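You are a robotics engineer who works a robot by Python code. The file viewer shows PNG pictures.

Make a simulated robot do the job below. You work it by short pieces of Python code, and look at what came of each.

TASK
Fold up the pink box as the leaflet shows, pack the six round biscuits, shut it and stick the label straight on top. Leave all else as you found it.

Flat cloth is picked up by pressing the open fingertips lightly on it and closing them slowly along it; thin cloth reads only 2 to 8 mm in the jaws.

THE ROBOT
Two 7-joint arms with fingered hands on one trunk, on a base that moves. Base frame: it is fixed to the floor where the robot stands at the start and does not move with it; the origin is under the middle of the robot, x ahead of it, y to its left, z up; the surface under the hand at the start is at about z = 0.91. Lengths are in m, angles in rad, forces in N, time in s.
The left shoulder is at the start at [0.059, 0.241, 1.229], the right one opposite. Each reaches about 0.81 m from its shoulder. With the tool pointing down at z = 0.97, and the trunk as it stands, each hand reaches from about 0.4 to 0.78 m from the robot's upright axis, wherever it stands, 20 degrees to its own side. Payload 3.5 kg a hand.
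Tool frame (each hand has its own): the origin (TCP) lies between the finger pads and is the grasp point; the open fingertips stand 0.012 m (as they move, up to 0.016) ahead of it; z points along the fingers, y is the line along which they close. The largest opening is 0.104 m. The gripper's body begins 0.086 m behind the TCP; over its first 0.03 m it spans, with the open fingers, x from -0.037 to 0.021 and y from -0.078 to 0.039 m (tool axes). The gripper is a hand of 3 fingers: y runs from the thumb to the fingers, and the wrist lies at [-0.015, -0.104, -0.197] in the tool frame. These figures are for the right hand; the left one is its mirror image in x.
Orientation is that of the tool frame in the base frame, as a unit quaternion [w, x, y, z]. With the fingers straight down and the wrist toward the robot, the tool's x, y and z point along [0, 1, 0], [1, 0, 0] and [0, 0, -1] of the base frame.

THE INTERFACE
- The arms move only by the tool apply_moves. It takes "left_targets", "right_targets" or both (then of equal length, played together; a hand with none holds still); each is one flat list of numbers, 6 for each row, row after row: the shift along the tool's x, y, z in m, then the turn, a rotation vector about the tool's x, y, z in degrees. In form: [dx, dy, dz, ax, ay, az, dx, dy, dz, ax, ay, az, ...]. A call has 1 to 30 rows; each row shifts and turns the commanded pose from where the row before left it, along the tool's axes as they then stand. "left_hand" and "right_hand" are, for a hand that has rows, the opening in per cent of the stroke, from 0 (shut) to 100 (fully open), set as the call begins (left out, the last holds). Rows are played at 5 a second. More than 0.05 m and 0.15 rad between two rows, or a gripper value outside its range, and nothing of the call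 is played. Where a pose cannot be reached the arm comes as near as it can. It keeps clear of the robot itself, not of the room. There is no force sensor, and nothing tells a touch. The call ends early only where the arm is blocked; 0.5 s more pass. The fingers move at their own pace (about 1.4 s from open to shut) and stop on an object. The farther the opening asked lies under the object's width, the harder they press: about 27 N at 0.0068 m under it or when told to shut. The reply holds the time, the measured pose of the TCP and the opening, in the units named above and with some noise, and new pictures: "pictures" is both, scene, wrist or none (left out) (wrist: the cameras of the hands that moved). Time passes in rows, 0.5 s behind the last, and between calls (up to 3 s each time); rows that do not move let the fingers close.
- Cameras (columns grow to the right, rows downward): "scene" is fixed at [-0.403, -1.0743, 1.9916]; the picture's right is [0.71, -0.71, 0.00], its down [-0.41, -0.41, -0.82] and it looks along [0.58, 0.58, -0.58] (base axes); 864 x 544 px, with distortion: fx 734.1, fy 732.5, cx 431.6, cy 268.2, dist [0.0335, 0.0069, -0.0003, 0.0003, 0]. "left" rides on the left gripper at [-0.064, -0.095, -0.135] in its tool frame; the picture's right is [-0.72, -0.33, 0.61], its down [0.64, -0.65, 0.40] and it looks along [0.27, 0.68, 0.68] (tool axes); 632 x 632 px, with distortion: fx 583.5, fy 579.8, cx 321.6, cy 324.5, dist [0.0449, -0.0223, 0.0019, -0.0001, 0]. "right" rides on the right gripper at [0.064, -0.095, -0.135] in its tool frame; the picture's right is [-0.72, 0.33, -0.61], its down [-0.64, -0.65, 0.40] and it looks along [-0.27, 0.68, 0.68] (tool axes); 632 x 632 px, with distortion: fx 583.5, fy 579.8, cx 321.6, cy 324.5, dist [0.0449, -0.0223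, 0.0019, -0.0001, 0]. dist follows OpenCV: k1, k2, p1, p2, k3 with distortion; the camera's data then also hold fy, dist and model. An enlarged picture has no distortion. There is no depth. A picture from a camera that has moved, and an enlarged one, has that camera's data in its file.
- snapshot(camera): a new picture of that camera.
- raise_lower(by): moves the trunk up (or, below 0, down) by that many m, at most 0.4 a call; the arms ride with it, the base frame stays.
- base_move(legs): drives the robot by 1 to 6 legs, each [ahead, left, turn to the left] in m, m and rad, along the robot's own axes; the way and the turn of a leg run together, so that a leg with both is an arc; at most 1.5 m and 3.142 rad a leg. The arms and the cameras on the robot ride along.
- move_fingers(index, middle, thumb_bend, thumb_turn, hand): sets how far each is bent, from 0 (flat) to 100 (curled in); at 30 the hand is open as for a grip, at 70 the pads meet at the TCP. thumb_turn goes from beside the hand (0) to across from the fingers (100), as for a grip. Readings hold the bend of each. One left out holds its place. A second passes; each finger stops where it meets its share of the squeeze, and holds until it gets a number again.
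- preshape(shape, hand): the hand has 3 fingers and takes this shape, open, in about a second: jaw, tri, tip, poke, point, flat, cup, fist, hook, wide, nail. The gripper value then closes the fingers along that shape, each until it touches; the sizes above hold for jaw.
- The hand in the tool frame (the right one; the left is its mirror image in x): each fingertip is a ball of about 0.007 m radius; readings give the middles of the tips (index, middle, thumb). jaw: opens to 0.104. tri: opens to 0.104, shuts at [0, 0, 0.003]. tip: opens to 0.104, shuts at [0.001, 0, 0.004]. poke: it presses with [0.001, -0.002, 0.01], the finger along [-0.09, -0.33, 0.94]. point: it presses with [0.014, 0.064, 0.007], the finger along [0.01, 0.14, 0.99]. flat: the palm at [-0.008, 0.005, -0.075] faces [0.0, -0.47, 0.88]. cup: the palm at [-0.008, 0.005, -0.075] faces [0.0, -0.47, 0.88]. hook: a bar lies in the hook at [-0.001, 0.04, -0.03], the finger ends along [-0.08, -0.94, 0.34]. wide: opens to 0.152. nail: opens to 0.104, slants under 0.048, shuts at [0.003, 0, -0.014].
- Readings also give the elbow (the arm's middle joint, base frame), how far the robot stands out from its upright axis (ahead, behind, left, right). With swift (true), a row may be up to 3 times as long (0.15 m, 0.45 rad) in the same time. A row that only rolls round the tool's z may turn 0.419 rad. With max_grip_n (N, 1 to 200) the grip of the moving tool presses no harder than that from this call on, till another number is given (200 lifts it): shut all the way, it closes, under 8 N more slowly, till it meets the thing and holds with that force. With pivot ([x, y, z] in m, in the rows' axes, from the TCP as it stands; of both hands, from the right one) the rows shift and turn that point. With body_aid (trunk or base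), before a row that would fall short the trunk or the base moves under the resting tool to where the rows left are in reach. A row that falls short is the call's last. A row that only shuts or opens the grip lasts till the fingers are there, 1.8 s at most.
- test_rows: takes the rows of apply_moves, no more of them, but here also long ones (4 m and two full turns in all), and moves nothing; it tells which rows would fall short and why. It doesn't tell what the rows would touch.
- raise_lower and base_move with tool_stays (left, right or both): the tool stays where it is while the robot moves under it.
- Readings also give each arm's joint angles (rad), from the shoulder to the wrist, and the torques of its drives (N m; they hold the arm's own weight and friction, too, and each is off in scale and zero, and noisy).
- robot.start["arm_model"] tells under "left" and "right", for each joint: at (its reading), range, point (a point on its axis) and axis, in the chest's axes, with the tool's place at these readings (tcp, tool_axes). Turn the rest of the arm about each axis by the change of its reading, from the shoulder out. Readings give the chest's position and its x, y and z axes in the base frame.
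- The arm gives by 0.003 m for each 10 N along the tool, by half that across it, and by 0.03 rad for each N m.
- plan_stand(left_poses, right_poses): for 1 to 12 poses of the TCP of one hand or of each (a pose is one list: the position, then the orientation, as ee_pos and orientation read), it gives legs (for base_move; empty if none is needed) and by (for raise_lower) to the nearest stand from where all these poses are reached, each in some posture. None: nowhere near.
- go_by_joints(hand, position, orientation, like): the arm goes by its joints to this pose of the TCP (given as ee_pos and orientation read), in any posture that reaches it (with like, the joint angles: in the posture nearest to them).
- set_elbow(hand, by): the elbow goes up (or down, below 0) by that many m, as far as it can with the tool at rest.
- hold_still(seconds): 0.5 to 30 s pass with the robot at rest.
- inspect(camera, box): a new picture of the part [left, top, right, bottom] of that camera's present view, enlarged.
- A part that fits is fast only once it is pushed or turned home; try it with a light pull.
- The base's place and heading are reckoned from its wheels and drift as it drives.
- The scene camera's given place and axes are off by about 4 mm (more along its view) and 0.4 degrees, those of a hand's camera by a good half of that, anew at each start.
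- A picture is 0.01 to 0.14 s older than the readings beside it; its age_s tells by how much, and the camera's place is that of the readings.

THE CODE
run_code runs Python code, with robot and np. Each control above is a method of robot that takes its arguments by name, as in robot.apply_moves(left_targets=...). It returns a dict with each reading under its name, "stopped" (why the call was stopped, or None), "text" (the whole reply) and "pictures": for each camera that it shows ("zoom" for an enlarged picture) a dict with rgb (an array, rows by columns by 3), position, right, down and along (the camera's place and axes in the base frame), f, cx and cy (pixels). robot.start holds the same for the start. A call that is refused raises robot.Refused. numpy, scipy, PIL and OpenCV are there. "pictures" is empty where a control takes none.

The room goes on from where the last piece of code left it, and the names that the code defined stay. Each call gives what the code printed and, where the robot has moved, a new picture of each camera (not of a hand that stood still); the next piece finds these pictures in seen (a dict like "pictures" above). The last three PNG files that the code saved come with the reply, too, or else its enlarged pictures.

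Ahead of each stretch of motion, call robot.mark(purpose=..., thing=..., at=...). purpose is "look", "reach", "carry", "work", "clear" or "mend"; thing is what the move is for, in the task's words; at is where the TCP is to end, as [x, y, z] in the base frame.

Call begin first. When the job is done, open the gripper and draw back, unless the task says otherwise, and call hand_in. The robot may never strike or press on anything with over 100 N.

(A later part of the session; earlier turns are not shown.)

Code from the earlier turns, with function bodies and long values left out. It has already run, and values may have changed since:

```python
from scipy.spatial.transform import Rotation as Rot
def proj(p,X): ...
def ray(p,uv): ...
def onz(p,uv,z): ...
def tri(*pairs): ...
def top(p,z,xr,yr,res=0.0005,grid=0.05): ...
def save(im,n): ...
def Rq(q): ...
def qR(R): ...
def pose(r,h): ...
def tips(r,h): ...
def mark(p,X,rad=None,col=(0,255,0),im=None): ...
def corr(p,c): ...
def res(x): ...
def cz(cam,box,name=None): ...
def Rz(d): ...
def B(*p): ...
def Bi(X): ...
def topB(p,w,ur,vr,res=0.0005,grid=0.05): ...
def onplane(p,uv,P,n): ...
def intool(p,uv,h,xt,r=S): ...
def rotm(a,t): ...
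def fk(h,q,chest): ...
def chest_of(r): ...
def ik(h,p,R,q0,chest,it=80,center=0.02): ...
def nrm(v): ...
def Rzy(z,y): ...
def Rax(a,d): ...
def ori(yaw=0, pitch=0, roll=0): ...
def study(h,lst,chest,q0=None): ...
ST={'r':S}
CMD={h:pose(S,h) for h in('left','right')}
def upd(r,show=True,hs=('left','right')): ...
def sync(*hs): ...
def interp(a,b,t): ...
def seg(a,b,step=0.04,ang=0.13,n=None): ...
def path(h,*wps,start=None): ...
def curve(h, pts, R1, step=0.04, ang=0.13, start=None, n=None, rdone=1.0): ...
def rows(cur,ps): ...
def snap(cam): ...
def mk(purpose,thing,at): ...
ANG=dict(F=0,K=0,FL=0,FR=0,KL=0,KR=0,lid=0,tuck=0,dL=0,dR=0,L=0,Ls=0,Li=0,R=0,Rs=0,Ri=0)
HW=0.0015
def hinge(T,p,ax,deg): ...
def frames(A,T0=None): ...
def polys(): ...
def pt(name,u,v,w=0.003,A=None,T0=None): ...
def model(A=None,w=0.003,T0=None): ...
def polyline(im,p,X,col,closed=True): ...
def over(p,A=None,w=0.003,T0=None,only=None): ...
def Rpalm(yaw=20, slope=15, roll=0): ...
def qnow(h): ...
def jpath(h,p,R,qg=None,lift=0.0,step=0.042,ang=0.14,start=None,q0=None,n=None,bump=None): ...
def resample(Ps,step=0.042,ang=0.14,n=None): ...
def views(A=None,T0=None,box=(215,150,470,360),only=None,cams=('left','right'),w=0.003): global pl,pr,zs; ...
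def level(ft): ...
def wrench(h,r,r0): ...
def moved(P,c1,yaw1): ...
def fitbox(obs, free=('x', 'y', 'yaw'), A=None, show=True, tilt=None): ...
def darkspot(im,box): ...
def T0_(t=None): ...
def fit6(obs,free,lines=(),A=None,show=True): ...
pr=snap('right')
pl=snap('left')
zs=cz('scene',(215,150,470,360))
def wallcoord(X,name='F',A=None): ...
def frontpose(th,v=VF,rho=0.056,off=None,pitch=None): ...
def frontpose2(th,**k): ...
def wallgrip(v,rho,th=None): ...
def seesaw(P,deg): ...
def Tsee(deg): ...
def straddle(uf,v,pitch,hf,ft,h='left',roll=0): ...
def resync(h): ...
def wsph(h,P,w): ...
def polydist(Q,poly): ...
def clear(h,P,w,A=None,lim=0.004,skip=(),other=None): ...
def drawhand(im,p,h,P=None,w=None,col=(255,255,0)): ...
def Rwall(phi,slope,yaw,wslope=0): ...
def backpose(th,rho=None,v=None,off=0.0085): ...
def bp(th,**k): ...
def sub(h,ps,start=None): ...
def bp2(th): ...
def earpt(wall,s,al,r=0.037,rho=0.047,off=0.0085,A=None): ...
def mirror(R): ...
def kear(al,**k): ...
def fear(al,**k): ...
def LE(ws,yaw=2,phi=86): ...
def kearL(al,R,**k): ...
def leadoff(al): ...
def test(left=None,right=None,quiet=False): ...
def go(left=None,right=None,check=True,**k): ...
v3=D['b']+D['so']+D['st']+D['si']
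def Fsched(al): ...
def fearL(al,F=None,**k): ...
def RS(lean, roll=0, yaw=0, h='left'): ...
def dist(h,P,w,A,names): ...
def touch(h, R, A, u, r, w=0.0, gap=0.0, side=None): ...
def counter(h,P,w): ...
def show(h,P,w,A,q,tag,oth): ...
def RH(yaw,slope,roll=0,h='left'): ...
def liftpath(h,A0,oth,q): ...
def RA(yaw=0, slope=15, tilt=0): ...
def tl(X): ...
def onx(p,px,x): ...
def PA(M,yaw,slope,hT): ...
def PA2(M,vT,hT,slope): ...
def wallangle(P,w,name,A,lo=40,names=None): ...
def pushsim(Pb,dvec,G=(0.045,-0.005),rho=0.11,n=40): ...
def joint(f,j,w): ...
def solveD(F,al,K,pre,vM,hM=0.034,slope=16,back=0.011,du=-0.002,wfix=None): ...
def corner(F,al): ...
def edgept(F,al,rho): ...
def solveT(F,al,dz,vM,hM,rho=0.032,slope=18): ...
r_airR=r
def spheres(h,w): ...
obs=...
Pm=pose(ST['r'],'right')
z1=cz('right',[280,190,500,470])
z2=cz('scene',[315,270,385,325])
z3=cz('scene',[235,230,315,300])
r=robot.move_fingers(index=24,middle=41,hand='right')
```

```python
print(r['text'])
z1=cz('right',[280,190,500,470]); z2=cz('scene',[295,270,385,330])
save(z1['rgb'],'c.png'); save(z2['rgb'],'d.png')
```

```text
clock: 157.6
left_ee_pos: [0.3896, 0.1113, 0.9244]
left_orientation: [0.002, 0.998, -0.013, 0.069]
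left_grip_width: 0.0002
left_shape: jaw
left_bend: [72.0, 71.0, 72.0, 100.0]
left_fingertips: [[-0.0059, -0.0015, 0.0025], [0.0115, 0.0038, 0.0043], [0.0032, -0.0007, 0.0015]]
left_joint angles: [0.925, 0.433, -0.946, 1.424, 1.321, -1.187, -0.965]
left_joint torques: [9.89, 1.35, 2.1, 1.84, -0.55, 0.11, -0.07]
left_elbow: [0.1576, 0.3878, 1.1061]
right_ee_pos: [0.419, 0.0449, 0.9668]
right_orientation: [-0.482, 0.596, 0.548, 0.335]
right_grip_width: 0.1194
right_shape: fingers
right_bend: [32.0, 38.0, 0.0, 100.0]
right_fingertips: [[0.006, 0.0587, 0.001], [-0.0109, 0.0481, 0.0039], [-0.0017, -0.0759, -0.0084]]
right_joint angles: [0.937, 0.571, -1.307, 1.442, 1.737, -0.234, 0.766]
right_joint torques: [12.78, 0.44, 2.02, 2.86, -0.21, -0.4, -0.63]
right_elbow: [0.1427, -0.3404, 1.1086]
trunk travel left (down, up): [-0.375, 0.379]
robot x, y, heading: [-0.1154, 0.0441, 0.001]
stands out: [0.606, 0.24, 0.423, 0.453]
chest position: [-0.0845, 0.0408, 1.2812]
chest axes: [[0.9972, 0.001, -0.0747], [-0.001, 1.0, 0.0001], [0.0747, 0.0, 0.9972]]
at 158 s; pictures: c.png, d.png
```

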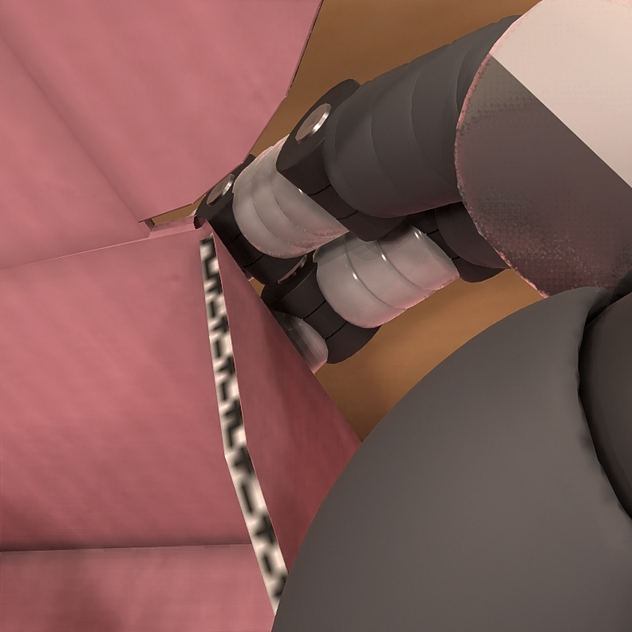

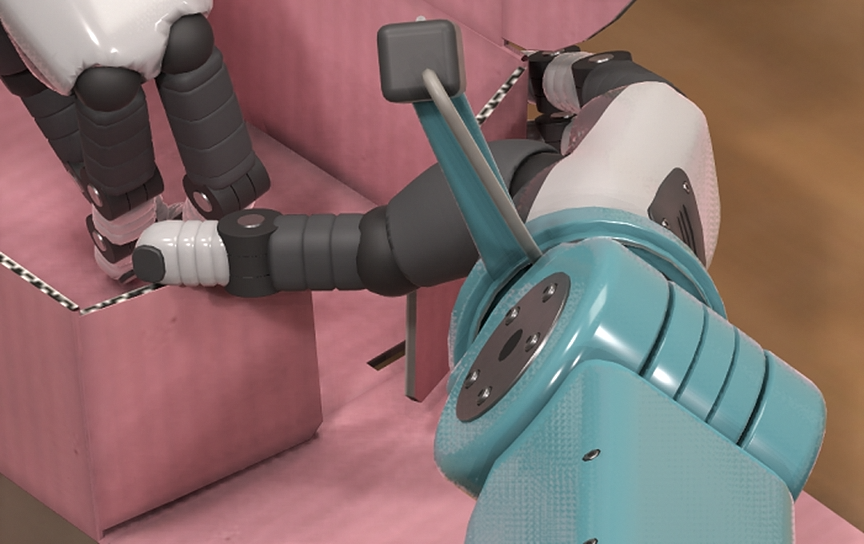

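```python
r=robot.hold_still(seconds=0.7); upd(r,hs=('right',))
print(r['right_fingertips'],r['right_bend'],wrench('right',r,r_airR),np.round(Bi(tips(r,'right')),4))
views(ANG)
```

```text
right p [0.4188 0.0449 0.9668] dev mm [ 2.  -0.4  1.1] deg [-0.1  0.2 -0.3] w 0.1199 q [ 0.94  0.57 -1.31  1.44  1.74 -0.24  0.77] tq [12.61, 1.18, 2.45, 3.11, -0.27, -0.27, -0.65]
[[0.0058, 0.0602, 0.0012], [-0.0109, 0.0481, 0.0039], [0.0001, -0.0757, -0.0069]] [31.0, 38.0, 0.0, 100.0] [ 1.459   2.7847 -3.7833] [[ 0.0957 -0.0798  0.0495]
 [ 0.0805 -0.0835  0.0357]
 [-0.0369 -0.0979  0.0752]]
at 158 s; pictures: scene, a.png, b.png
```

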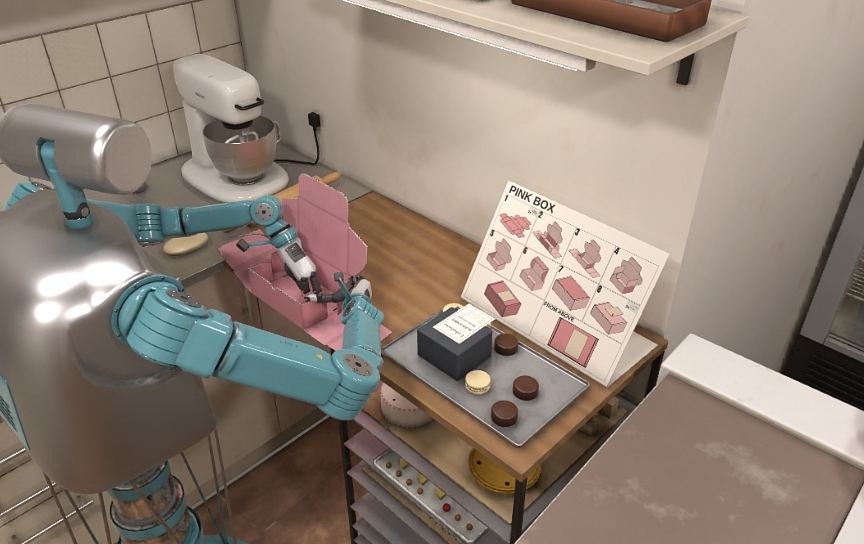

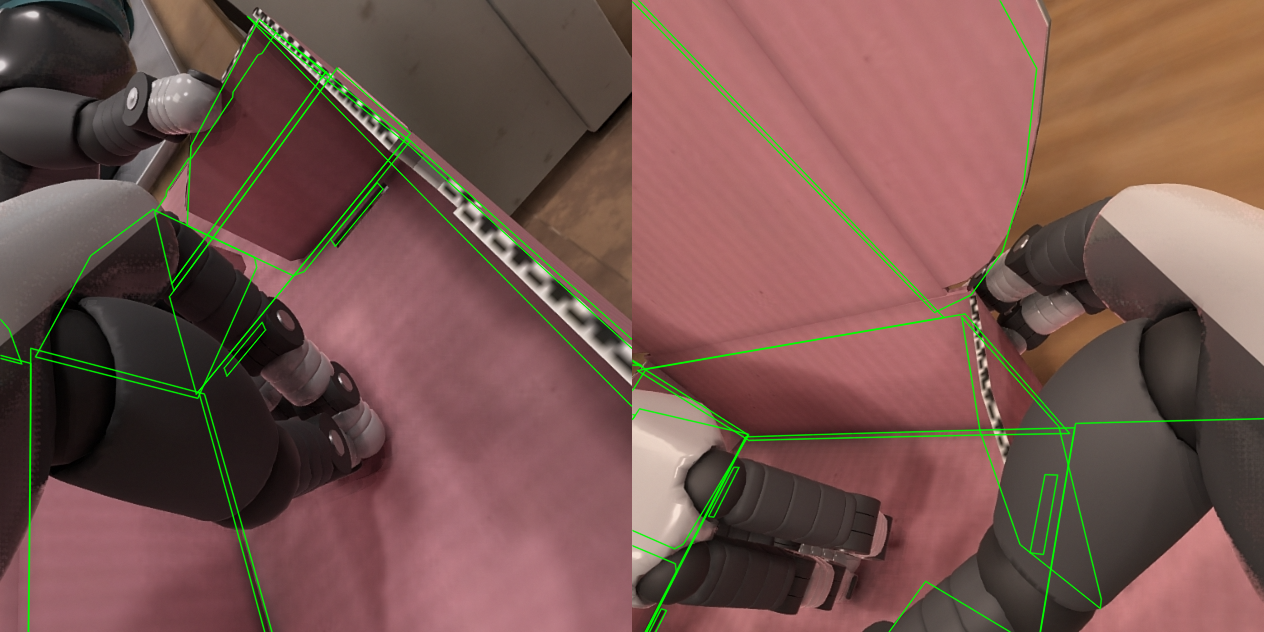

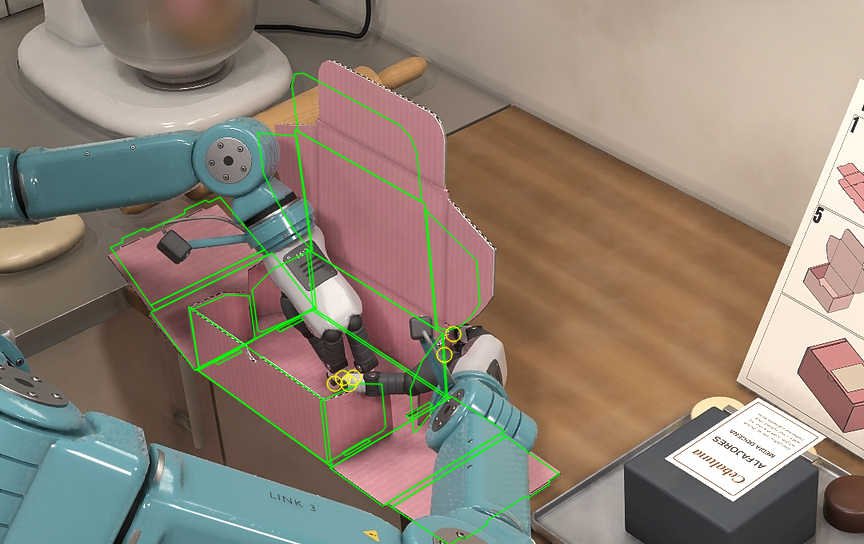

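```python
mk('work','pink box: back wall upright',CMD['right'][0])
r=robot.move_fingers(middle=45,hand='right'); upd(r,hs=('right',))
print(r['right_fingertips'],r['right_bend'],wrench('right',r,r_airR),np.round(Bi(tips(r,'right')),4))
views(ANG)
```

```text
right p [0.4193 0.0448 0.9669] dev mm [ 2.5 -0.5  1.2] deg [-0.2  0.2 -0.3] w 0.1269 q [ 0.94  0.57 -1.31  1.44  1.74 -0.24  0.77] tq [11.97, 0.51, 2.27, 3.09, -0.18, -0.41, -0.68]
[[0.0067, 0.0669, -0.0006], [-0.011, 0.0441, 0.0039], [-0.0009, -0.0754, -0.0087]] [24.0, 41.0, 0.0, 100.0] [ 1.2177  3.734  -4.2498] [[ 0.1031 -0.0809  0.0496]
 [ 0.0771 -0.084   0.0366]
 [-0.0361 -0.0999  0.0748]]
at 159 s; pictures: scene, right, a.png, b.png
```

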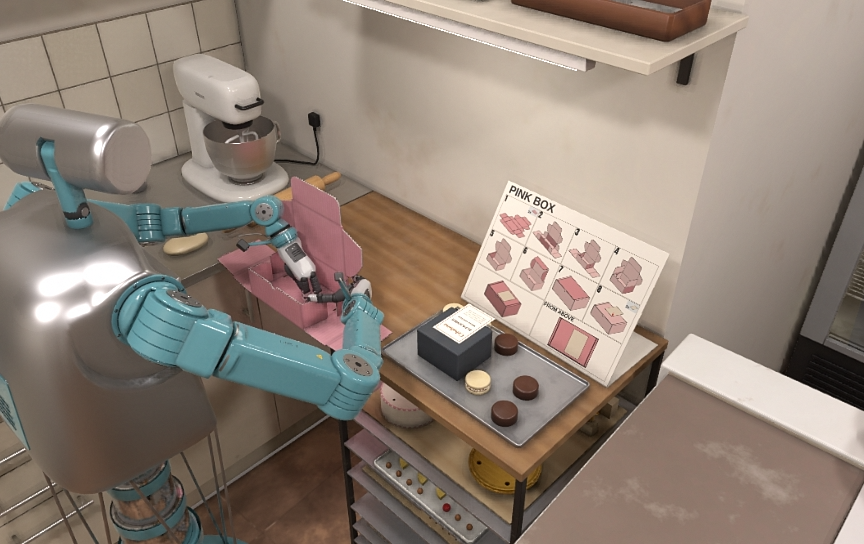

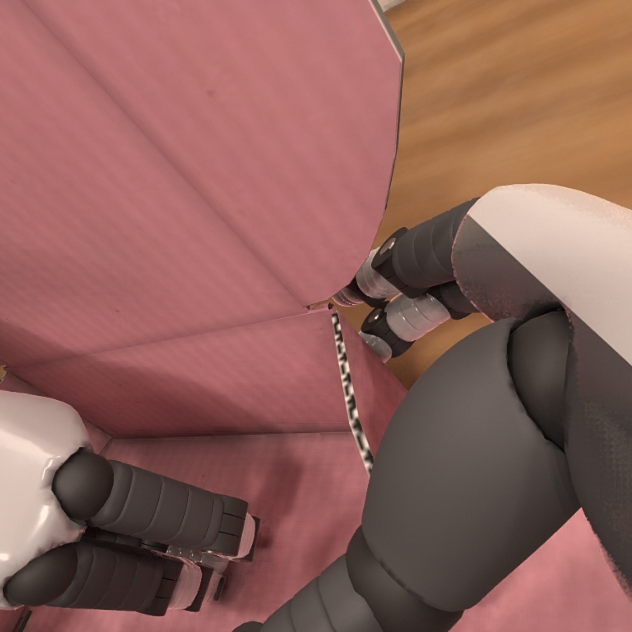

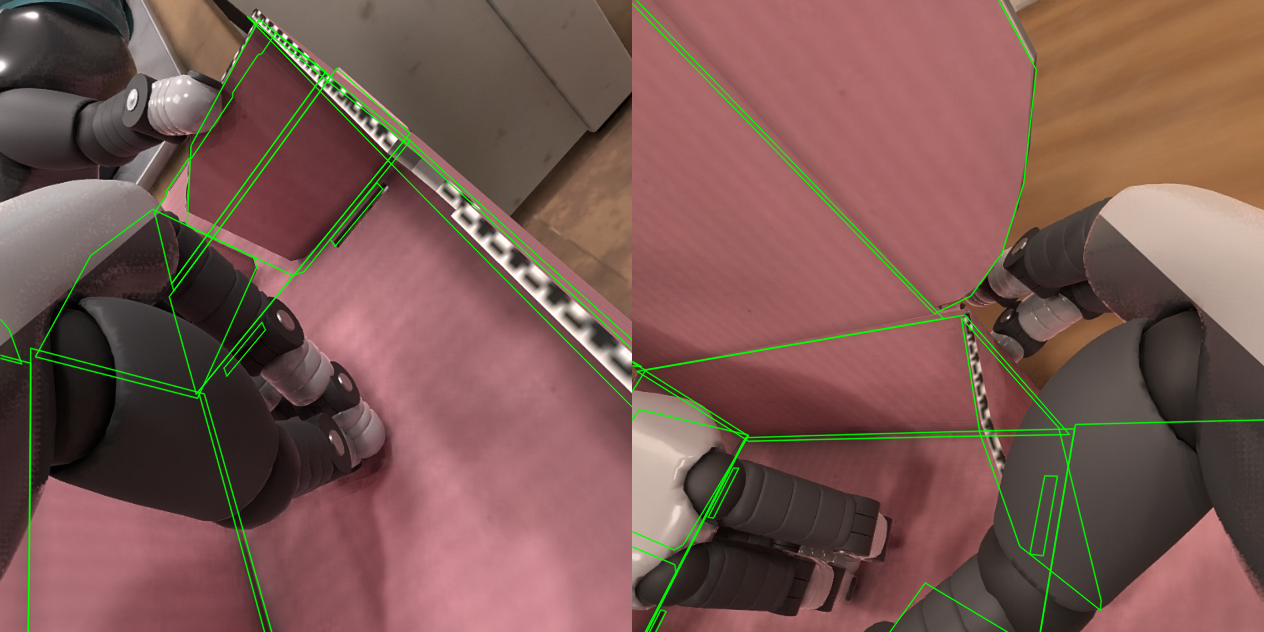

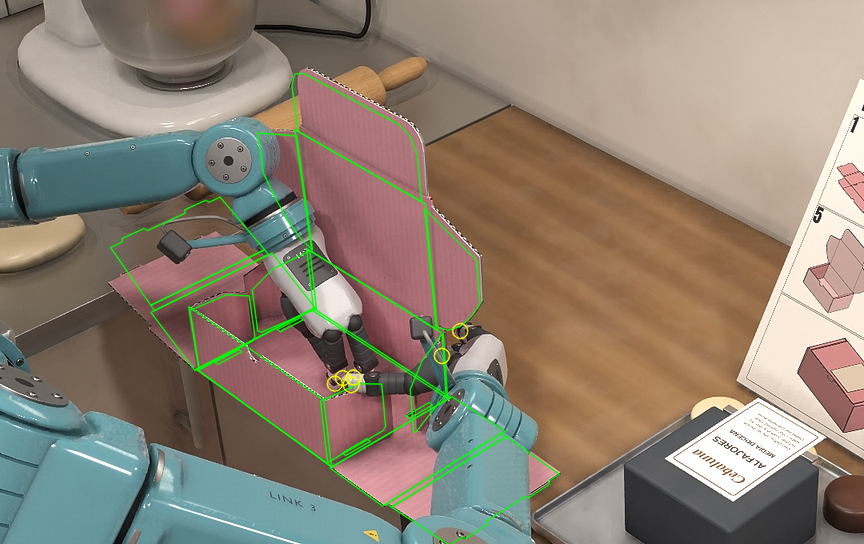

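```python
mk('mend','pink box: let the left side wall rise again',CMD['right'][0])
r=robot.move_fingers(middle=38,hand='right'); upd(r,hs=('right',))
print(r['right_fingertips'],r['right_bend'],wrench('right',r,r_airR),np.round(Bi(tips(r,'right')),4))
ANG.update(K=81,L=26,KL=70)
views(ANG)
```

```text
right p [0.4183 0.0459 0.9666] dev mm [1.5 0.6 0.9] deg [-0.2 -0.1  0. ] w 0.1256 q [ 0.93  0.57 -1.3   1.44  1.74 -0.24  0.76] tq [12.32, 0.47, 2.81, 3.04, 0.05, -0.26, -0.45]
[[0.0063, 0.0659, -0.0004], [-0.0113, 0.0467, 0.0042], [0.001, -0.0751, -0.0071]] [25.0, 39.0, 0.0, 100.0] [ 0.8038  3.0179 -2.5998] [[ 0.101  -0.0794  0.0494]
 [ 0.0787 -0.0823  0.0356]
 [-0.0367 -0.097   0.0754]]
at 161 s; pictures: scene, right, a.png, b.png
```

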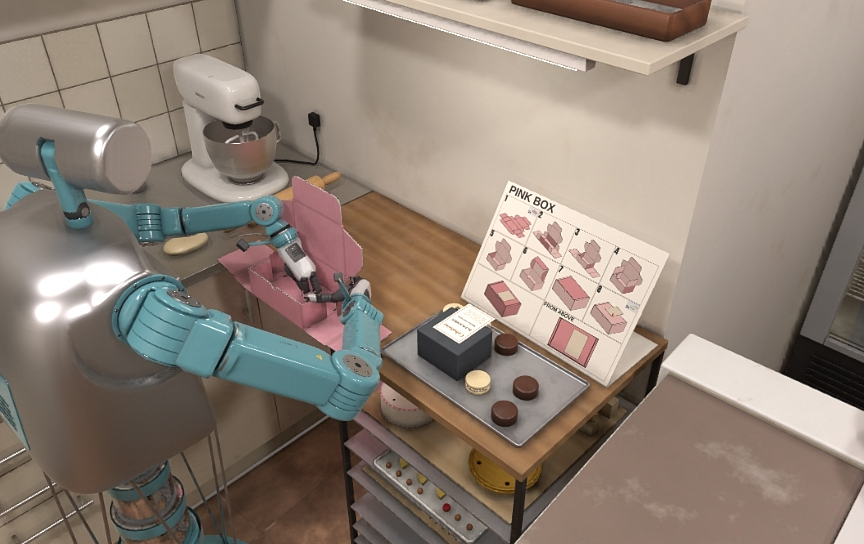

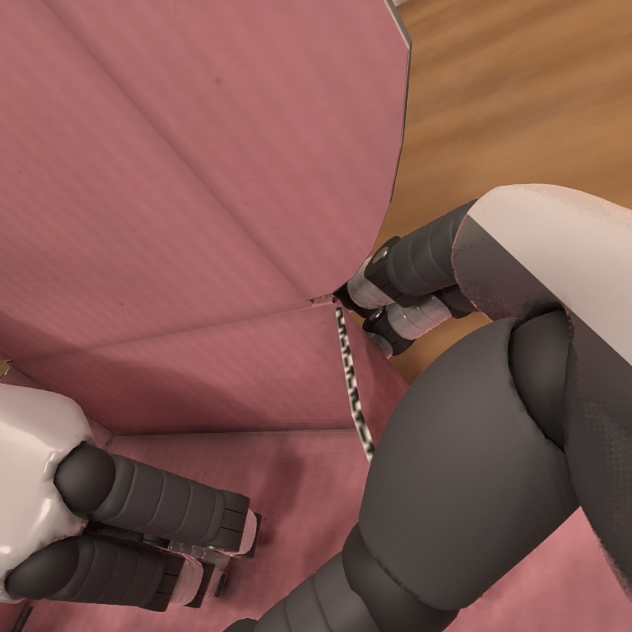

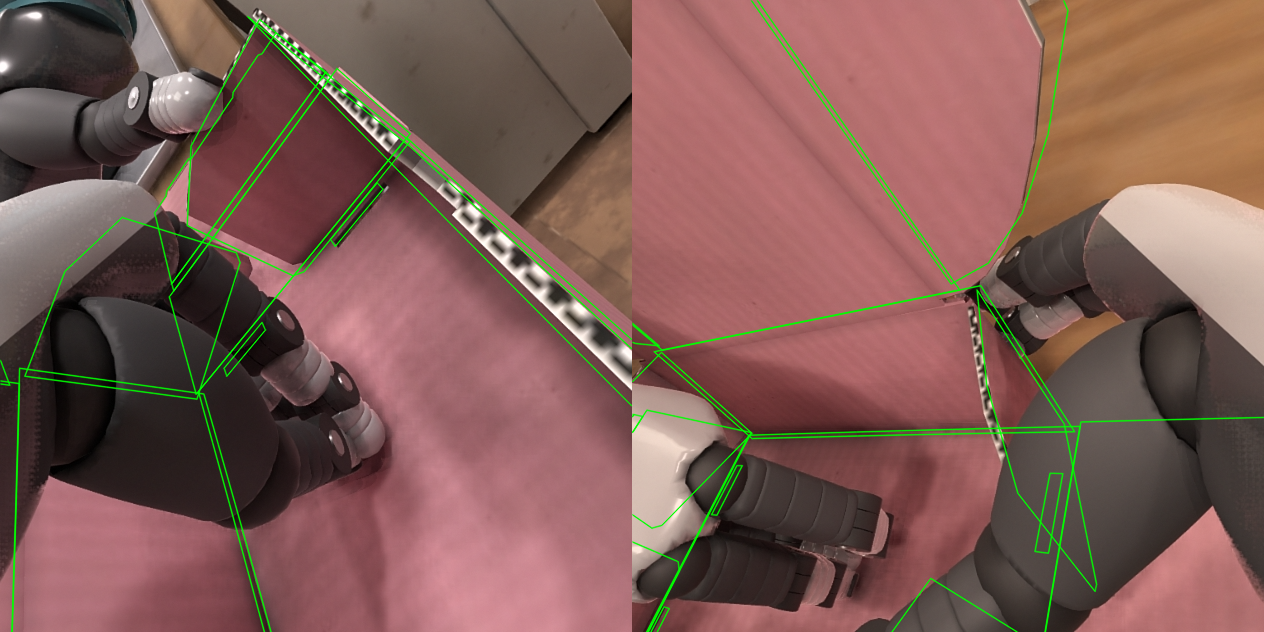

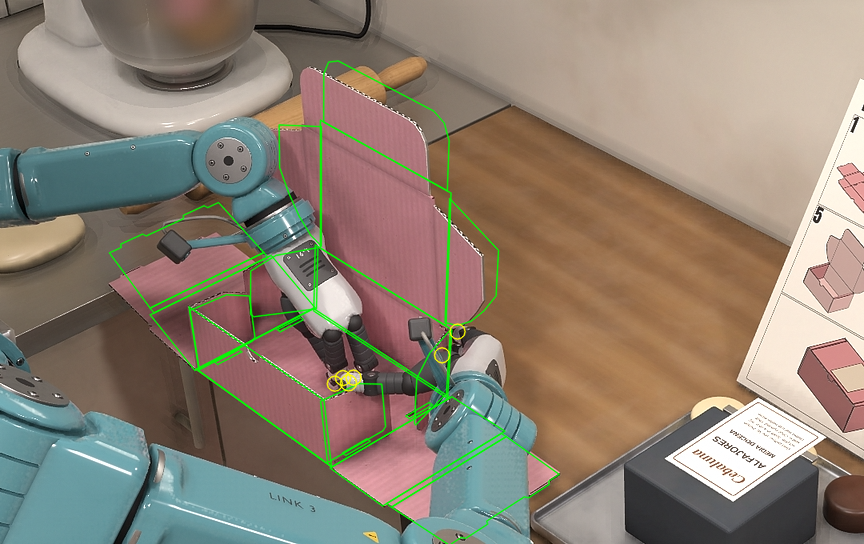

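```python
obs=[(zs,'dR',(.247,-.1555,.003),(482,257)),(pr,'K',(.1415,-.1,.003),(333,296)),(zs,'Li',(-.063,v3,.003),(110,286))]
ANG.update(fit6(obs,['K','L']))
def slerp(R0,R1,t): return interp((np.zeros(3),R0),(np.zeros(3),R1),t)[1]
def contact(h,P,w,A,names):
    n,X,r_=wsph(h,P,w); T=frames(A); Xb=Bi(X); PL=polys(); best=(9,)
    for k in names:
        Q=(Xb-T[k][1])@T[k][0]; d=polydist(Q,PL[k])-r_; i=d.argmin()
        if d[i]<best[0]: best=(d[i],k,n[i],Q[i],r_[i],i,T[k])
    d,k,nm,Q,rr,i,Tk=best; poly=np.array(PL[k])
    if polydist(np.array([[Q[0],Q[1],HW]]),poly)[0]<=-0.0015+1e-9: q=Q[:2]
    else:
        c=[a+np.clip((Q[:2]-a)@(b-a)/((b-a)@(b-a)),0,1)*(b-a) for a,b in zip(poly,np.roll(poly,-1,0))]; q=min(c,key=lambda x:np.linalg.norm(x-Q[:2]))
    C=B(Tk[0]@np.r_[q,HW]+Tk[1]); nn=nrm(C-X[i])
    return k,nm,q,X[i]+nn*rr,nn
Ra,Rb=RH(25,22),RS(20,38)
print(np.degrees(Rot.from_matrix(Ra.T@Rb).magnitude()))
AD=dict(ANG,K=78,KL=88,FL=88)
ch=chest_of(ST['r']); q=ST['r']['left_joint angles']; oth=('right',CMD['right'],(0.12,0.09,0.134))
spec=[(10,0,-0.062,0.10),(18,0,-0.058,0.10),(27,0.05,-0.053,0.102),(36,0.15,-0.048,0.105),(45,0.3,-0.044,0.108),(54,0.45,-0.04,0.112),(63,0.6,-0.037,0.116),(72,0.75,-0.034,0.12),(81,0.9,-0.032,0.123),(88,1,-0.03,0.125)]
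prev=None; LU=[]
for L,t,u,rr in spec:
    A=dict(AD,L=L); P,d,g=touch('left',slerp(Ra,Rb,t),A,u,rr); k,nm,qq,C,nn=contact('left',P,0,A,['L','Ls','Li'])
    slip=0 if prev is None else (P[0]+P[1]@((prev[1]-prev[0][0])@prev[0][1])-prev[1])[0]
    prev=(P,C); LU.append(P)
    q=show('left',P,0,A,q,(L,k,nm,np.round(qq,3).tolist(),np.round(nn,1).tolist(),'slip %.0f'%(slip*1000)),oth)
```

```text
c [0.3824 0.1314 0.9097] yaw 0.23 {'pit': 0.0, 'rol': 0.0} {'K': 86.8, 'L': 7.6} res mm [0.4 3.1 1.1]
136.81424124613153
(10, 'Li', 'iDIP', [-0.064, 0.228], [0.4, -0.2, 0.9], 'slip 0') [-0.062  0.204 -0.001] mtip [-0.059  0.211 -0.012] | table/itip 7 | ctr mPIP 0 | [-0.34 -0.18  0.26  2.03  0.15 -0.32  1.12] 0.000 [-0.16  0.23  1.  ]
(18, 'Li', 'iDIP', [-0.064, 0.234], [0.4, -0.3, 0.9], 'slip 4') [-0.058  0.203  0.016] mtip [-0.055  0.21   0.004] |  | ctr mPIP 13 | [-0.36 -0.07  0.18  2.08 -0.15 -0.38  1.5 ] 0.000 [-0.17  0.27  0.99]
(27, 'Li', 'iPIP', [-0.063, 0.242], [0.1, -0.5, 0.9], 'slip 6') [-0.053  0.2    0.034] mtip [-0.049  0.208  0.023] |  | ctr mPIP 30 | [-0.37  0.05  0.13  2.1  -0.18 -0.35  1.55] 0.000 [-0.17  0.3   1.  ]
(36, 'Li', 'iPIP', [-0.06, 0.252], [0.0, -0.6, 0.8], 'slip 6') [-0.048  0.196  0.052] mtip [-0.042  0.204  0.043] |  | ctr wrist 40 | [-0.37  0.21  0.11  2.07 -0.08 -0.2   1.45] 0.000 [-0.17  0.35  1.  ]
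(45, 'Li', 'itip', [-0.037, 0.213], [0.0, -0.7, 0.7], 'slip 5') [-0.044  0.19   0.067] mtip [-0.035  0.198  0.061] |  | ctr wrist 24 | [-0.35  0.48  0.05  1.98  0.    0.05  1.34] 0.000 [-0.15  0.42  1.02]
(54, 'Li', 'itip', [-0.035, 0.217], [0.0, -0.8, 0.6], 'slip 0') [-0.04   0.182  0.082] mtip [-0.029  0.189  0.079] |  | ctr wrist 32 | [-0.28  0.74 -0.06  1.88  0.02  0.27  1.27] 0.000 [-0.12  0.48  1.06]
(63, 'Li', 'itip', [-0.034, 0.22], [0.0, -0.9, 0.5], 'slip -1') [-0.037  0.171  0.097] mtip [-0.024  0.176  0.096] |  | ctr wrist 54 | [-0.12  0.96 -0.22  1.8  -0.02  0.47  1.22] 0.000 [-0.07  0.52  1.1 ]
(72, 'Li', 'itip', [-0.034, 0.223], [0.0, -1.0, 0.3], 'slip -2') [-0.034  0.157  0.11 ] mtip [-0.021  0.158  0.112] |  | ctr wrist 87 | [ 0.14  1.1  -0.45  1.73 -0.15  0.62  1.21] 0.000 [-0.03  0.54  1.13]
(81, 'Li', 'itip', [-0.035, 0.225], [0.0, -1.0, 0.2], 'slip -2') [-0.032  0.14   0.12 ] mtip [-0.019  0.137  0.124] |  | ctr cam 112 | [ 0.47  1.14 -0.69  1.69 -0.39  0.76  1.27] 0.000 [0.01 0.55 1.16]
(88, 'Li', 'itip', [-0.034, 0.227], [0.0, -1.0, 0.0], 'slip -1') [-0.03   0.125  0.126] mtip [-0.018  0.119  0.13 ] |  | ctr cam 127 | [ 0.68  1.12 -0.83  1.67 -0.57  0.85  1.32] 0.000 [0.04 0.54 1.17]
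at 161 s; pictures: none, as the robot has not moved
```

```python
def dough(h,P,w):
    n,X,r_=wsph(h,P,w); d=np.hypot(np.maximum(np.hypot(X[:,0]-0.30,X[:,1]-0.52)-0.065,0),np.maximum(X[:,2]-0.945,0))-r_; i=d.argmin(); return '%s %.0f'%(n[i],d[i]*1000)
Ra=RH(22,22)
def Rlift(t): return Rz(0)@Rax([1,0,0],10*np.sin(np.pi*t))@slerp(Ra,Rb,t)
spec=[(7.6,0,-0.062,0.08),(16,0,-0.059,0.083),(26,0.05,-0.054,0.092),(36,0.15,-0.048,0.10),(45,0.3,-0.044,0.107),(54,0.45,-0.04,0.112),(63,0.6,-0.036,0.116),(72,0.75,-0.032,0.12),(81,0.9,-0.028,0.123),(87,1,-0.026,0.125)]
LU=[]; q=ST['r']['left_joint angles']
for L,t,u,rr in spec:
    A=dict(AD,L=L); P,d,g=touch('left',Rlift(t),A,u,rr); k,nm,qq,C,nn=contact('left',P,0,A,['L','Ls','Li']); LU.append(P)
    print(L,k,nm,np.round(qq,3),np.round(Bi(P[0]),3),clear('left',P,0,A,0.008,skip=('L','Ls','Li')),'| ctr',counter('left',P,0),'| dough',dough('left',P,0))
P=CMD['left']
up=[(P[0]+[0,0,d],P[1]) for d in (0.002,0.004,0.007,0.016)]
mk('clear','pink box: let go of the base',up[-1][0])
r=go(up,None,lh=0)
print(r['right_fingertips'],r['right_bend'],r['right_shape'])
views(ANG)
```

```text
7.6 Li iDIP [-0.065  0.207] [-0.062  0.185 -0.008] table/itip 6 | ctr mMCP 13 | dough mMCP 72
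16 Li iDIP [-0.065  0.216] [-0.059  0.187  0.007]  | ctr mMCP 20 | dough mMCP 69
26 Li iPIP [-0.064  0.231] [-0.054  0.193  0.027]  | ctr mPIP 30 | dough mMCP 60
36 Li iPIP [-0.062  0.246] [-0.048  0.194  0.046]  | ctr wrist 44 | dough mMCP 66
45 Li iPIP [-0.055  0.253] [-0.044  0.193  0.063]  | ctr wrist 27 | dough palm 83
54 Li iPIP [-0.048  0.257] [-0.04   0.186  0.079]  | ctr wrist 45 | dough flange 66
63 Li iPIP [-0.044  0.256] [-0.036  0.175  0.095]  | ctr wrist 74 | dough wrist 62
72 Li iDIP [-0.041  0.254] [-0.032  0.16   0.109]  | ctr cam 105 | dough wrist 75
81 Li iDIP [-0.037  0.244] [-0.028  0.14   0.12 ]  | ctr cam 118 | dough wrist 104
87 Li itip [-0.03   0.227] [-0.026  0.127  0.125]  | ctr cam 127 | dough cam 109
left p [0.3901 0.1126 0.9358] dev mm [-1.2  1.3 -0.4] deg [-0.   0.2 -0. ] w 0.0002 q [ 0.95  0.45 -0.96  1.45  1.34 -1.19 -0.94] tq [13.89, 0.6, 5.07, 4.01, 0.43, 0.38, 0.09]
[[0.0064, 0.064, 0.0009], [-0.0107, 0.0577, 0.0028], [0.0009, -0.075, -0.0082]] [26.0, 31.0, 0.0, 100.0] fingers
at 162 s; pictures: scene, right, left, a.png, b.png
```

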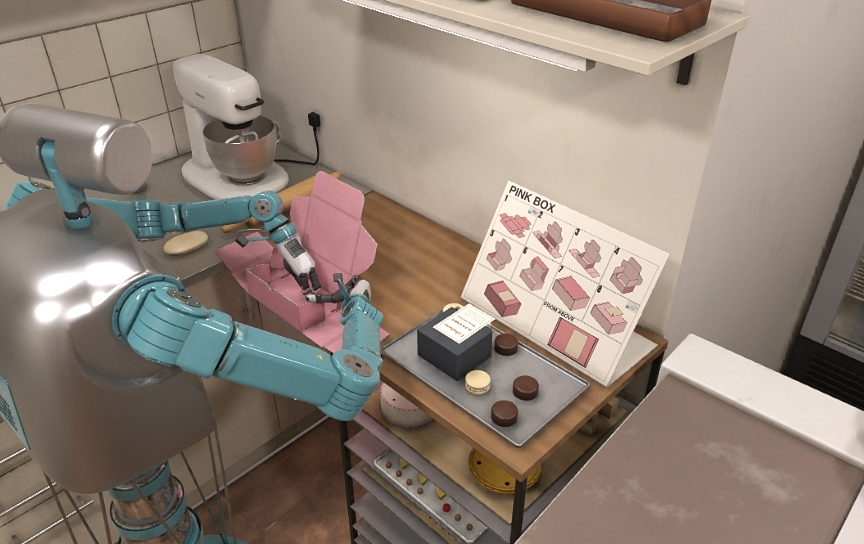

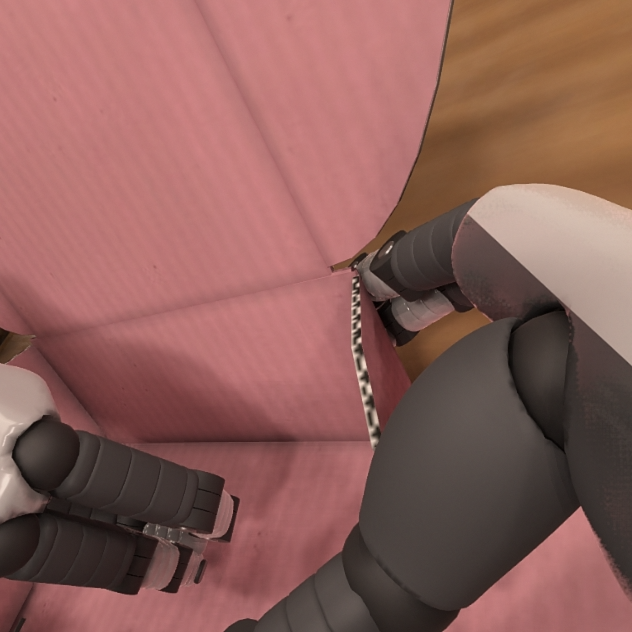

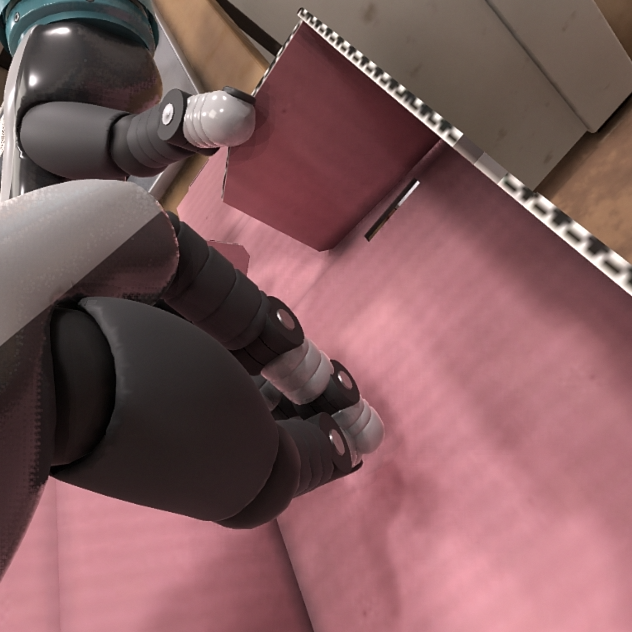

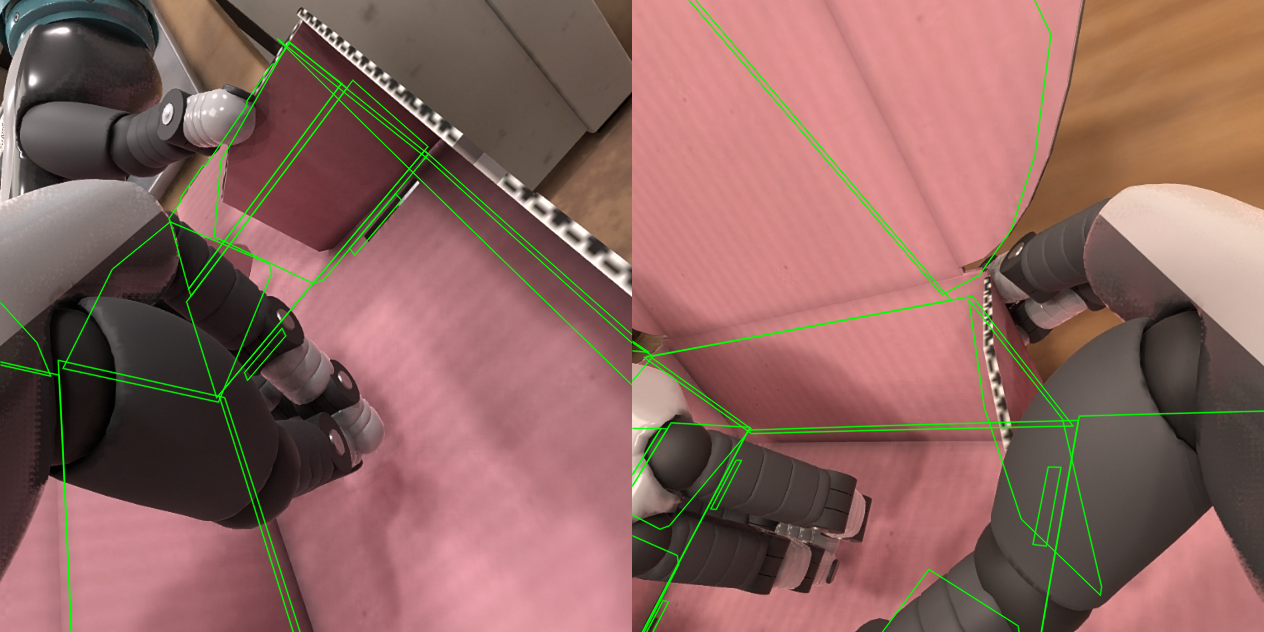

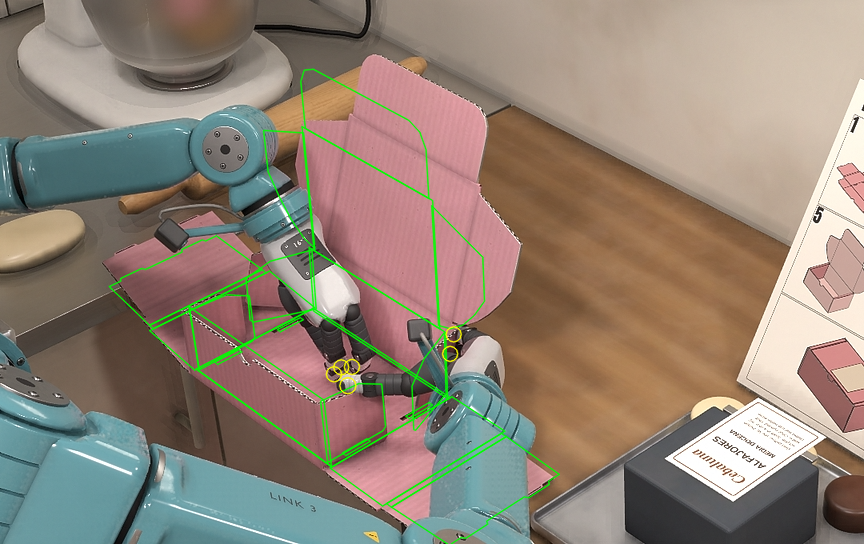

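```python
ANG.update(K=72,L=22,KL=70,FL=88)
obs=[(pl,'base',(-.05,-.0965,.003),(418,181)),(pl,'base',(-.0225,-.0965,.003),(368,239)),(pr,'K',(.1415,-.1,.003),(353,270)),(zs,'dR',(.247,-.1555,.003),(521,242)),(zs,'dL',(.247,.1555,.003),(301,120)),
     (zs,'Li',(-.063,v3,.003),(104,262)),(zs,'Li',(.063,v3,.003),(214,212)),(zs,'Ri',(.063,-v3,.003),(551,477)),(pl,'FR',(-.0755,-.164,.003),(320,250)),(pl,'FR',(-.123,-.164,.003),(225,202)),(pl,'F',(-.1415,-.1,.0015),(301,11)),(zs,'F',(-.1415,.1,.0015),(187,310)),(zs,'F',(-.1415,-.1,.0015),(319,402))]
ANG.update(fit6(obs,['x','y','yaw','K','L','F','FR']))
views(ANG)
print(np.round(Bi(tips(ST['r'],'right')),4),wrench('right',ST['r'],r_airR))
```

```text
c [0.3757 0.1323 0.9097] yaw -0.28 {'pit': 0.0, 'rol': 0.0} {'K': 70.3, 'L': 21.0, 'F': 93.2, 'FR': 76.5} res mm [1.8 1.1 1.1 3.6 1.9 0.8 1.3 1.3 0.6 1.3 3.7 3.7 2. ]
[[ 0.1043 -0.0786  0.048 ]
 [ 0.095  -0.083   0.0328]
 [-0.031  -0.0996  0.0741]] [ 3.2739  1.491  -1.7675]
at 162 s; pictures: a.png, b.png
```

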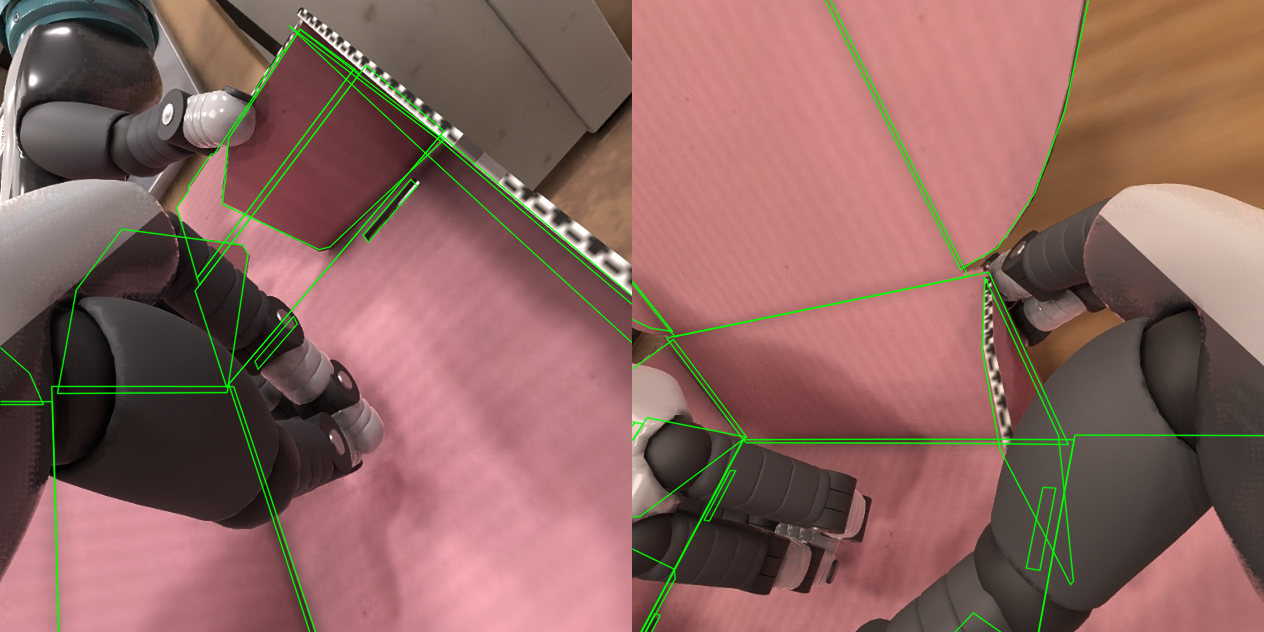

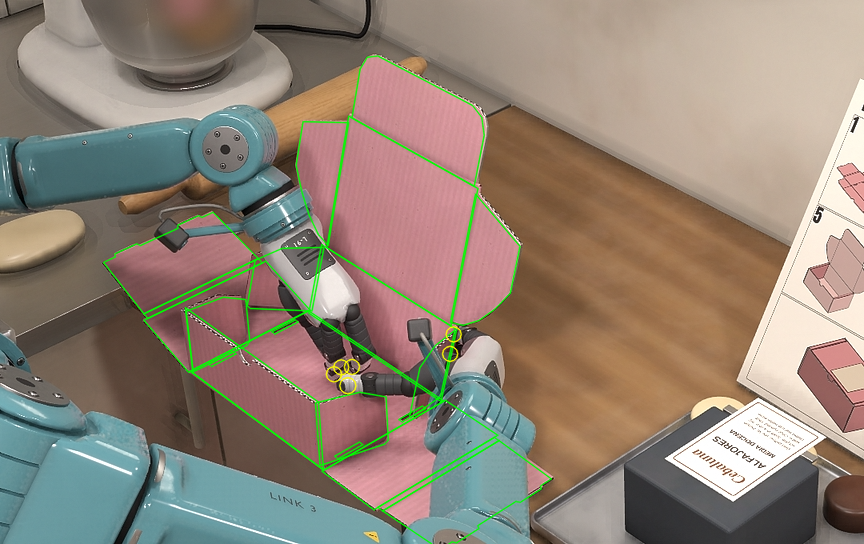

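```python
ANG['F']=92.5
AD=dict(ANG,K=72,KL=80,FL=88)
Ra,Rb=RH(25,22),RS(20,38)
spec=[(19,0,-0.055,0.095),(27,0.05,-0.052,0.098),(36,0.15,-0.047,0.102),(45,0.3,-0.042,0.107),(54,0.45,-0.038,0.112),(63,0.6,-0.034,0.116),(72,0.75,-0.03,0.12),(81,0.9,-0.026,0.123),(87,1,-0.024,0.125)]
LU=[]
for L,t,u,rr in spec:
    A=dict(AD,L=L); P,d,g=touch('left',Rlift(t),A,u,rr); k,nm,qq,C,nn=contact('left',P,0,A,['L','Ls','Li']); LU.append(P)
    print(L,k,nm,np.round(qq,3),np.round(Bi(P[0]),3),clear('left',P,0,A,0.008,skip=('L','Ls','Li')),'| ctr',counter('left',P,0),'| dough',dough('left',P,0))
Pu=(LU[0][0]+[0,0,-0.003],LU[0][1]); b0=Bi(Pu[0])
apL=curve('left',[B(0.01,-0.01,0.13),B(-0.03,0.04,0.16),B(-0.14,0.15,0.14),B(-0.145,b0[1],b0[2]-0.005),Pu[0]],Pu[1],step=0.035,rdone=0.8)
oth=('right',CMD['right'],(0.12,0.1,0.134))
for i,P in enumerate(apL): print(i,np.round(Bi(P[0]),3),clear('left',P,0,ANG,0.012,other=oth),'| ctr',counter('left',P,0))
print(test(sub('left',apL+LU),None,True)[:80])
```

```text
19 Li iPIP [-0.064  0.234] [-0.055  0.198  0.015]  | ctr mPIP 15 | dough mMCP 53
27 Li iPIP [-0.063  0.243] [-0.052  0.197  0.031]  | ctr mPIP 30 | dough mMCP 52
36 Li iPIP [-0.063  0.254] [-0.047  0.195  0.047]  | ctr wrist 38 | dough mMCP 63
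45 Li iPIP [-0.051  0.254] [-0.042  0.193  0.063]  | ctr wrist 29 | dough flange 80
54 Li iPIP [-0.046  0.257] [-0.038  0.187  0.079]  | ctr wrist 49 | dough flange 64
63 Li iPIP [-0.041  0.256] [-0.034  0.176  0.094]  | ctr wrist 78 | dough wrist 62
72 Li iDIP [-0.039  0.254] [-0.03   0.16   0.109]  | ctr cam 107 | dough wrist 77
81 Li iDIP [-0.035  0.244] [-0.026  0.14   0.12 ]  | ctr cam 119 | dough wrist 105
87 Li itip [-0.028  0.227] [-0.024  0.127  0.125]  | ctr cam 127 | dough cam 109
0 [ 0.015 -0.019  0.04 ]  | ctr cam 223
1 [ 0.013 -0.016  0.054]  | ctr cam 226
2 [ 0.01  -0.013  0.067]  | ctr wrist 222
3 [ 0.006 -0.008  0.08 ]  | ctr wrist 217
4 [ 0.001 -0.001  0.092]  | ctr wrist 213
5 [-0.005  0.006  0.102]  | ctr wrist 207
6 [-0.012  0.015  0.11 ]  | ctr wrist 200
7 [-0.02   0.024  0.116]  | ctr wrist 193
8 [-0.029  0.035  0.121]  | ctr wrist 184
9 [-0.038  0.045  0.123]  | ctr wrist 175
10 [-0.046  0.056  0.124]  | ctr wrist 166
11 [-0.055  0.067  0.123]  | ctr wrist 156
12 [-0.064  0.078  0.122]  | ctr wrist 147
13 [-0.072  0.089  0.118]  | ctr wrist 138
14 [-0.08   0.1    0.114]  | ctr wrist 129
15 [-0.087  0.111  0.108]  | ctr wrist 121
16 [-0.093  0.122  0.102]  | ctr wrist 115
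17 [-0.099  0.132  0.094]  | ctr wrist 109
18 [-0.104  0.142  0.086]  | ctr wrist 105
19 [-0.107  0.152  0.077]  | ctr mPIP 95
20 [-0.109  0.162  0.067]  | ctr mPIP 79
21 [-0.11   0.171  0.056]  | ctr mPIP 63
22 [-0.107  0.179  0.045]  | ctr mPIP 49
23 [-0.102  0.186  0.034]  | ctr mPIP 36
24 [-0.094  0.192  0.024]  | ctr mPIP 25
25 [-0.082  0.196  0.017] Li/itip 10 | ctr mPIP 17
26 [-0.069  0.198  0.013] Li/iDIP 10 | ctr mPIP 13
27 [-0.055  0.198  0.012] Ls/tIP 10; Li/iPIP 7; table/mtip 10 | ctr mPIP 13
every row is in reach
left fingertips at the last pose, as now bent (base frame)
at 162 s; pictures: scene
```

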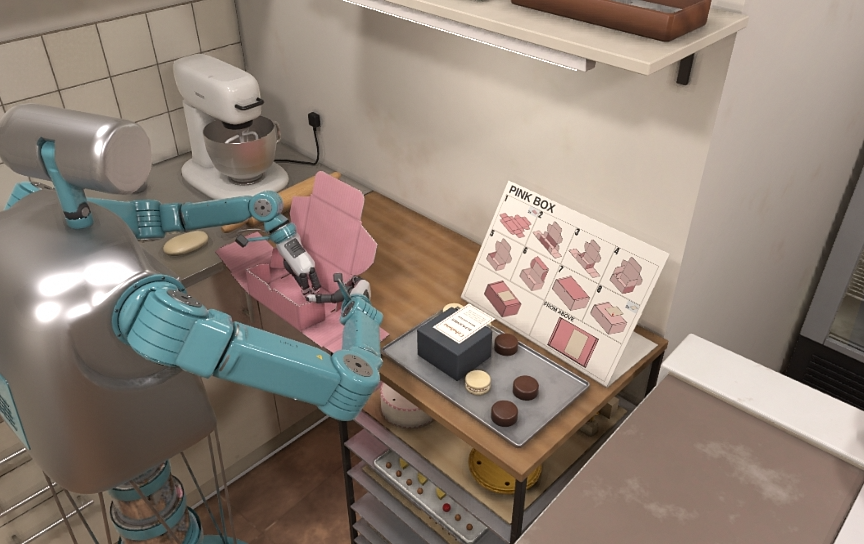

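```python
def liftsim(spec,AD,h='left',oth=None):
    S='L' if h=='left' else 'R'; prev=None; out=[]; q=ST['r'][h+'_joint angles']
    for L,be,lean,roll,u,rr in spec:
        A=dict(AD); A[S]=L; A[S+'s']=min(be,90); A[S+'i']=max(be-90,0)
        P,d,g=touch(h,RS(lean,roll,0,h),A,u,rr); k,nm,qq,C,nn=contact(h,P,0,A,[S,S+'s',S+'i']); out.append(P)
        slip=0 if prev is None else (P[0]+P[1]@((prev[1]-prev[0][0])@prev[0][1])-prev[1])[0]; prev=(P,C)
        q,ep,_,pts=ik(h,*P,q,chest_of(ST['r']))
        print(L,be,k,nm,np.round(qq,3),np.round(nn,1),'slip %.0f'%(slip*1000),np.round(Bi(P[0]),3),clear(h,P,0,A,0.01,skip=(S,S+'s',S+'i'),other=oth),'| ctr',counter(h,P,0),'| dough',dough(h,P,0),np.round(q[4:],1),'%.3f'%ep)
    return out
spec=[(19,0,50,0,-0.058,0.09),(28,0,50,8,-0.056,0.096),(37,0,48,16,-0.053,0.102),(46,0,46,25,-0.05,0.108),(55,0,44,33,-0.047,0.114),(64,0,41,39,-0.044,0.118),(73,0,37,41,-0.041,0.122),(82,0,32,40,-0.038,0.125),(88,0,27,36,-0.036,0.127)]
LU=liftsim(spec,AD,oth=oth)
```

```text
19 0 L mPIP [-0.07   0.173] [ 0.9 -0.2  0.4] slip 0 [-0.058  0.205 -0.019] table/mtip 5 | ctr cam -1 | dough flange 54 [ 1.7 -0.4 -2. ] 0.000
28 0 Li mPIP [-0.066  0.193] [ 0.7 -0.4  0.6] slip 2 [-0.056  0.212  0.   ] table/mtip 5 | ctr cam 3 | dough flange 46 [ 1.7 -0.8 -2.1] 0.000
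37 0 Li mPIP [-0.065  0.214] [ 0.8 -0.4  0.4] slip 4 [-0.053  0.218  0.017]  | ctr cam 10 | dough flange 41 [ 1.7 -1.1 -2.1] 0.000
46 0 Li mPIP [-0.064  0.236] [ 0.6 -0.6  0.6] slip 4 [-0.05   0.217  0.041]  | ctr cam 21 | dough flange 45 [ 1.7 -1.2 -2. ] 0.000
55 0 Li mPIP [-0.063  0.254] [ 0.3 -0.9  0.4] slip 4 [-0.047  0.206  0.068]  | ctr cam 36 | dough cam 51 [ 1.8 -1.3 -1.9] 0.000
64 0 Li mDIP [-0.052  0.254] [-0.  -0.9  0.3] slip 5 [-0.044  0.182  0.094]  | ctr cam 56 | dough cam 65 [ 1.8 -1.3 -1.8] 0.000
73 0 Li iPIP [-0.063  0.252] [ 0.3 -0.9  0.3] slip 5 [-0.041  0.161  0.111]  | ctr cam 77 | dough cam 81 [ 1.8 -1.3 -1.7] 0.000
82 0 Li iDIP [-0.051  0.243] [-0.  -1.   0.1] slip 4 [-0.038  0.139  0.123]  | ctr cam 99 | dough cam 99 [ 1.8 -1.3 -1.6] 0.000
88 0 Li iDIP [-0.049  0.246] [-0. -1.  0.] slip 2 [-0.036  0.125  0.128]  | ctr cam 123 | dough cam 117 [ 1.8 -1.2 -1.5] 0.000
at 162 s; pictures: none, as the robot has not moved
```

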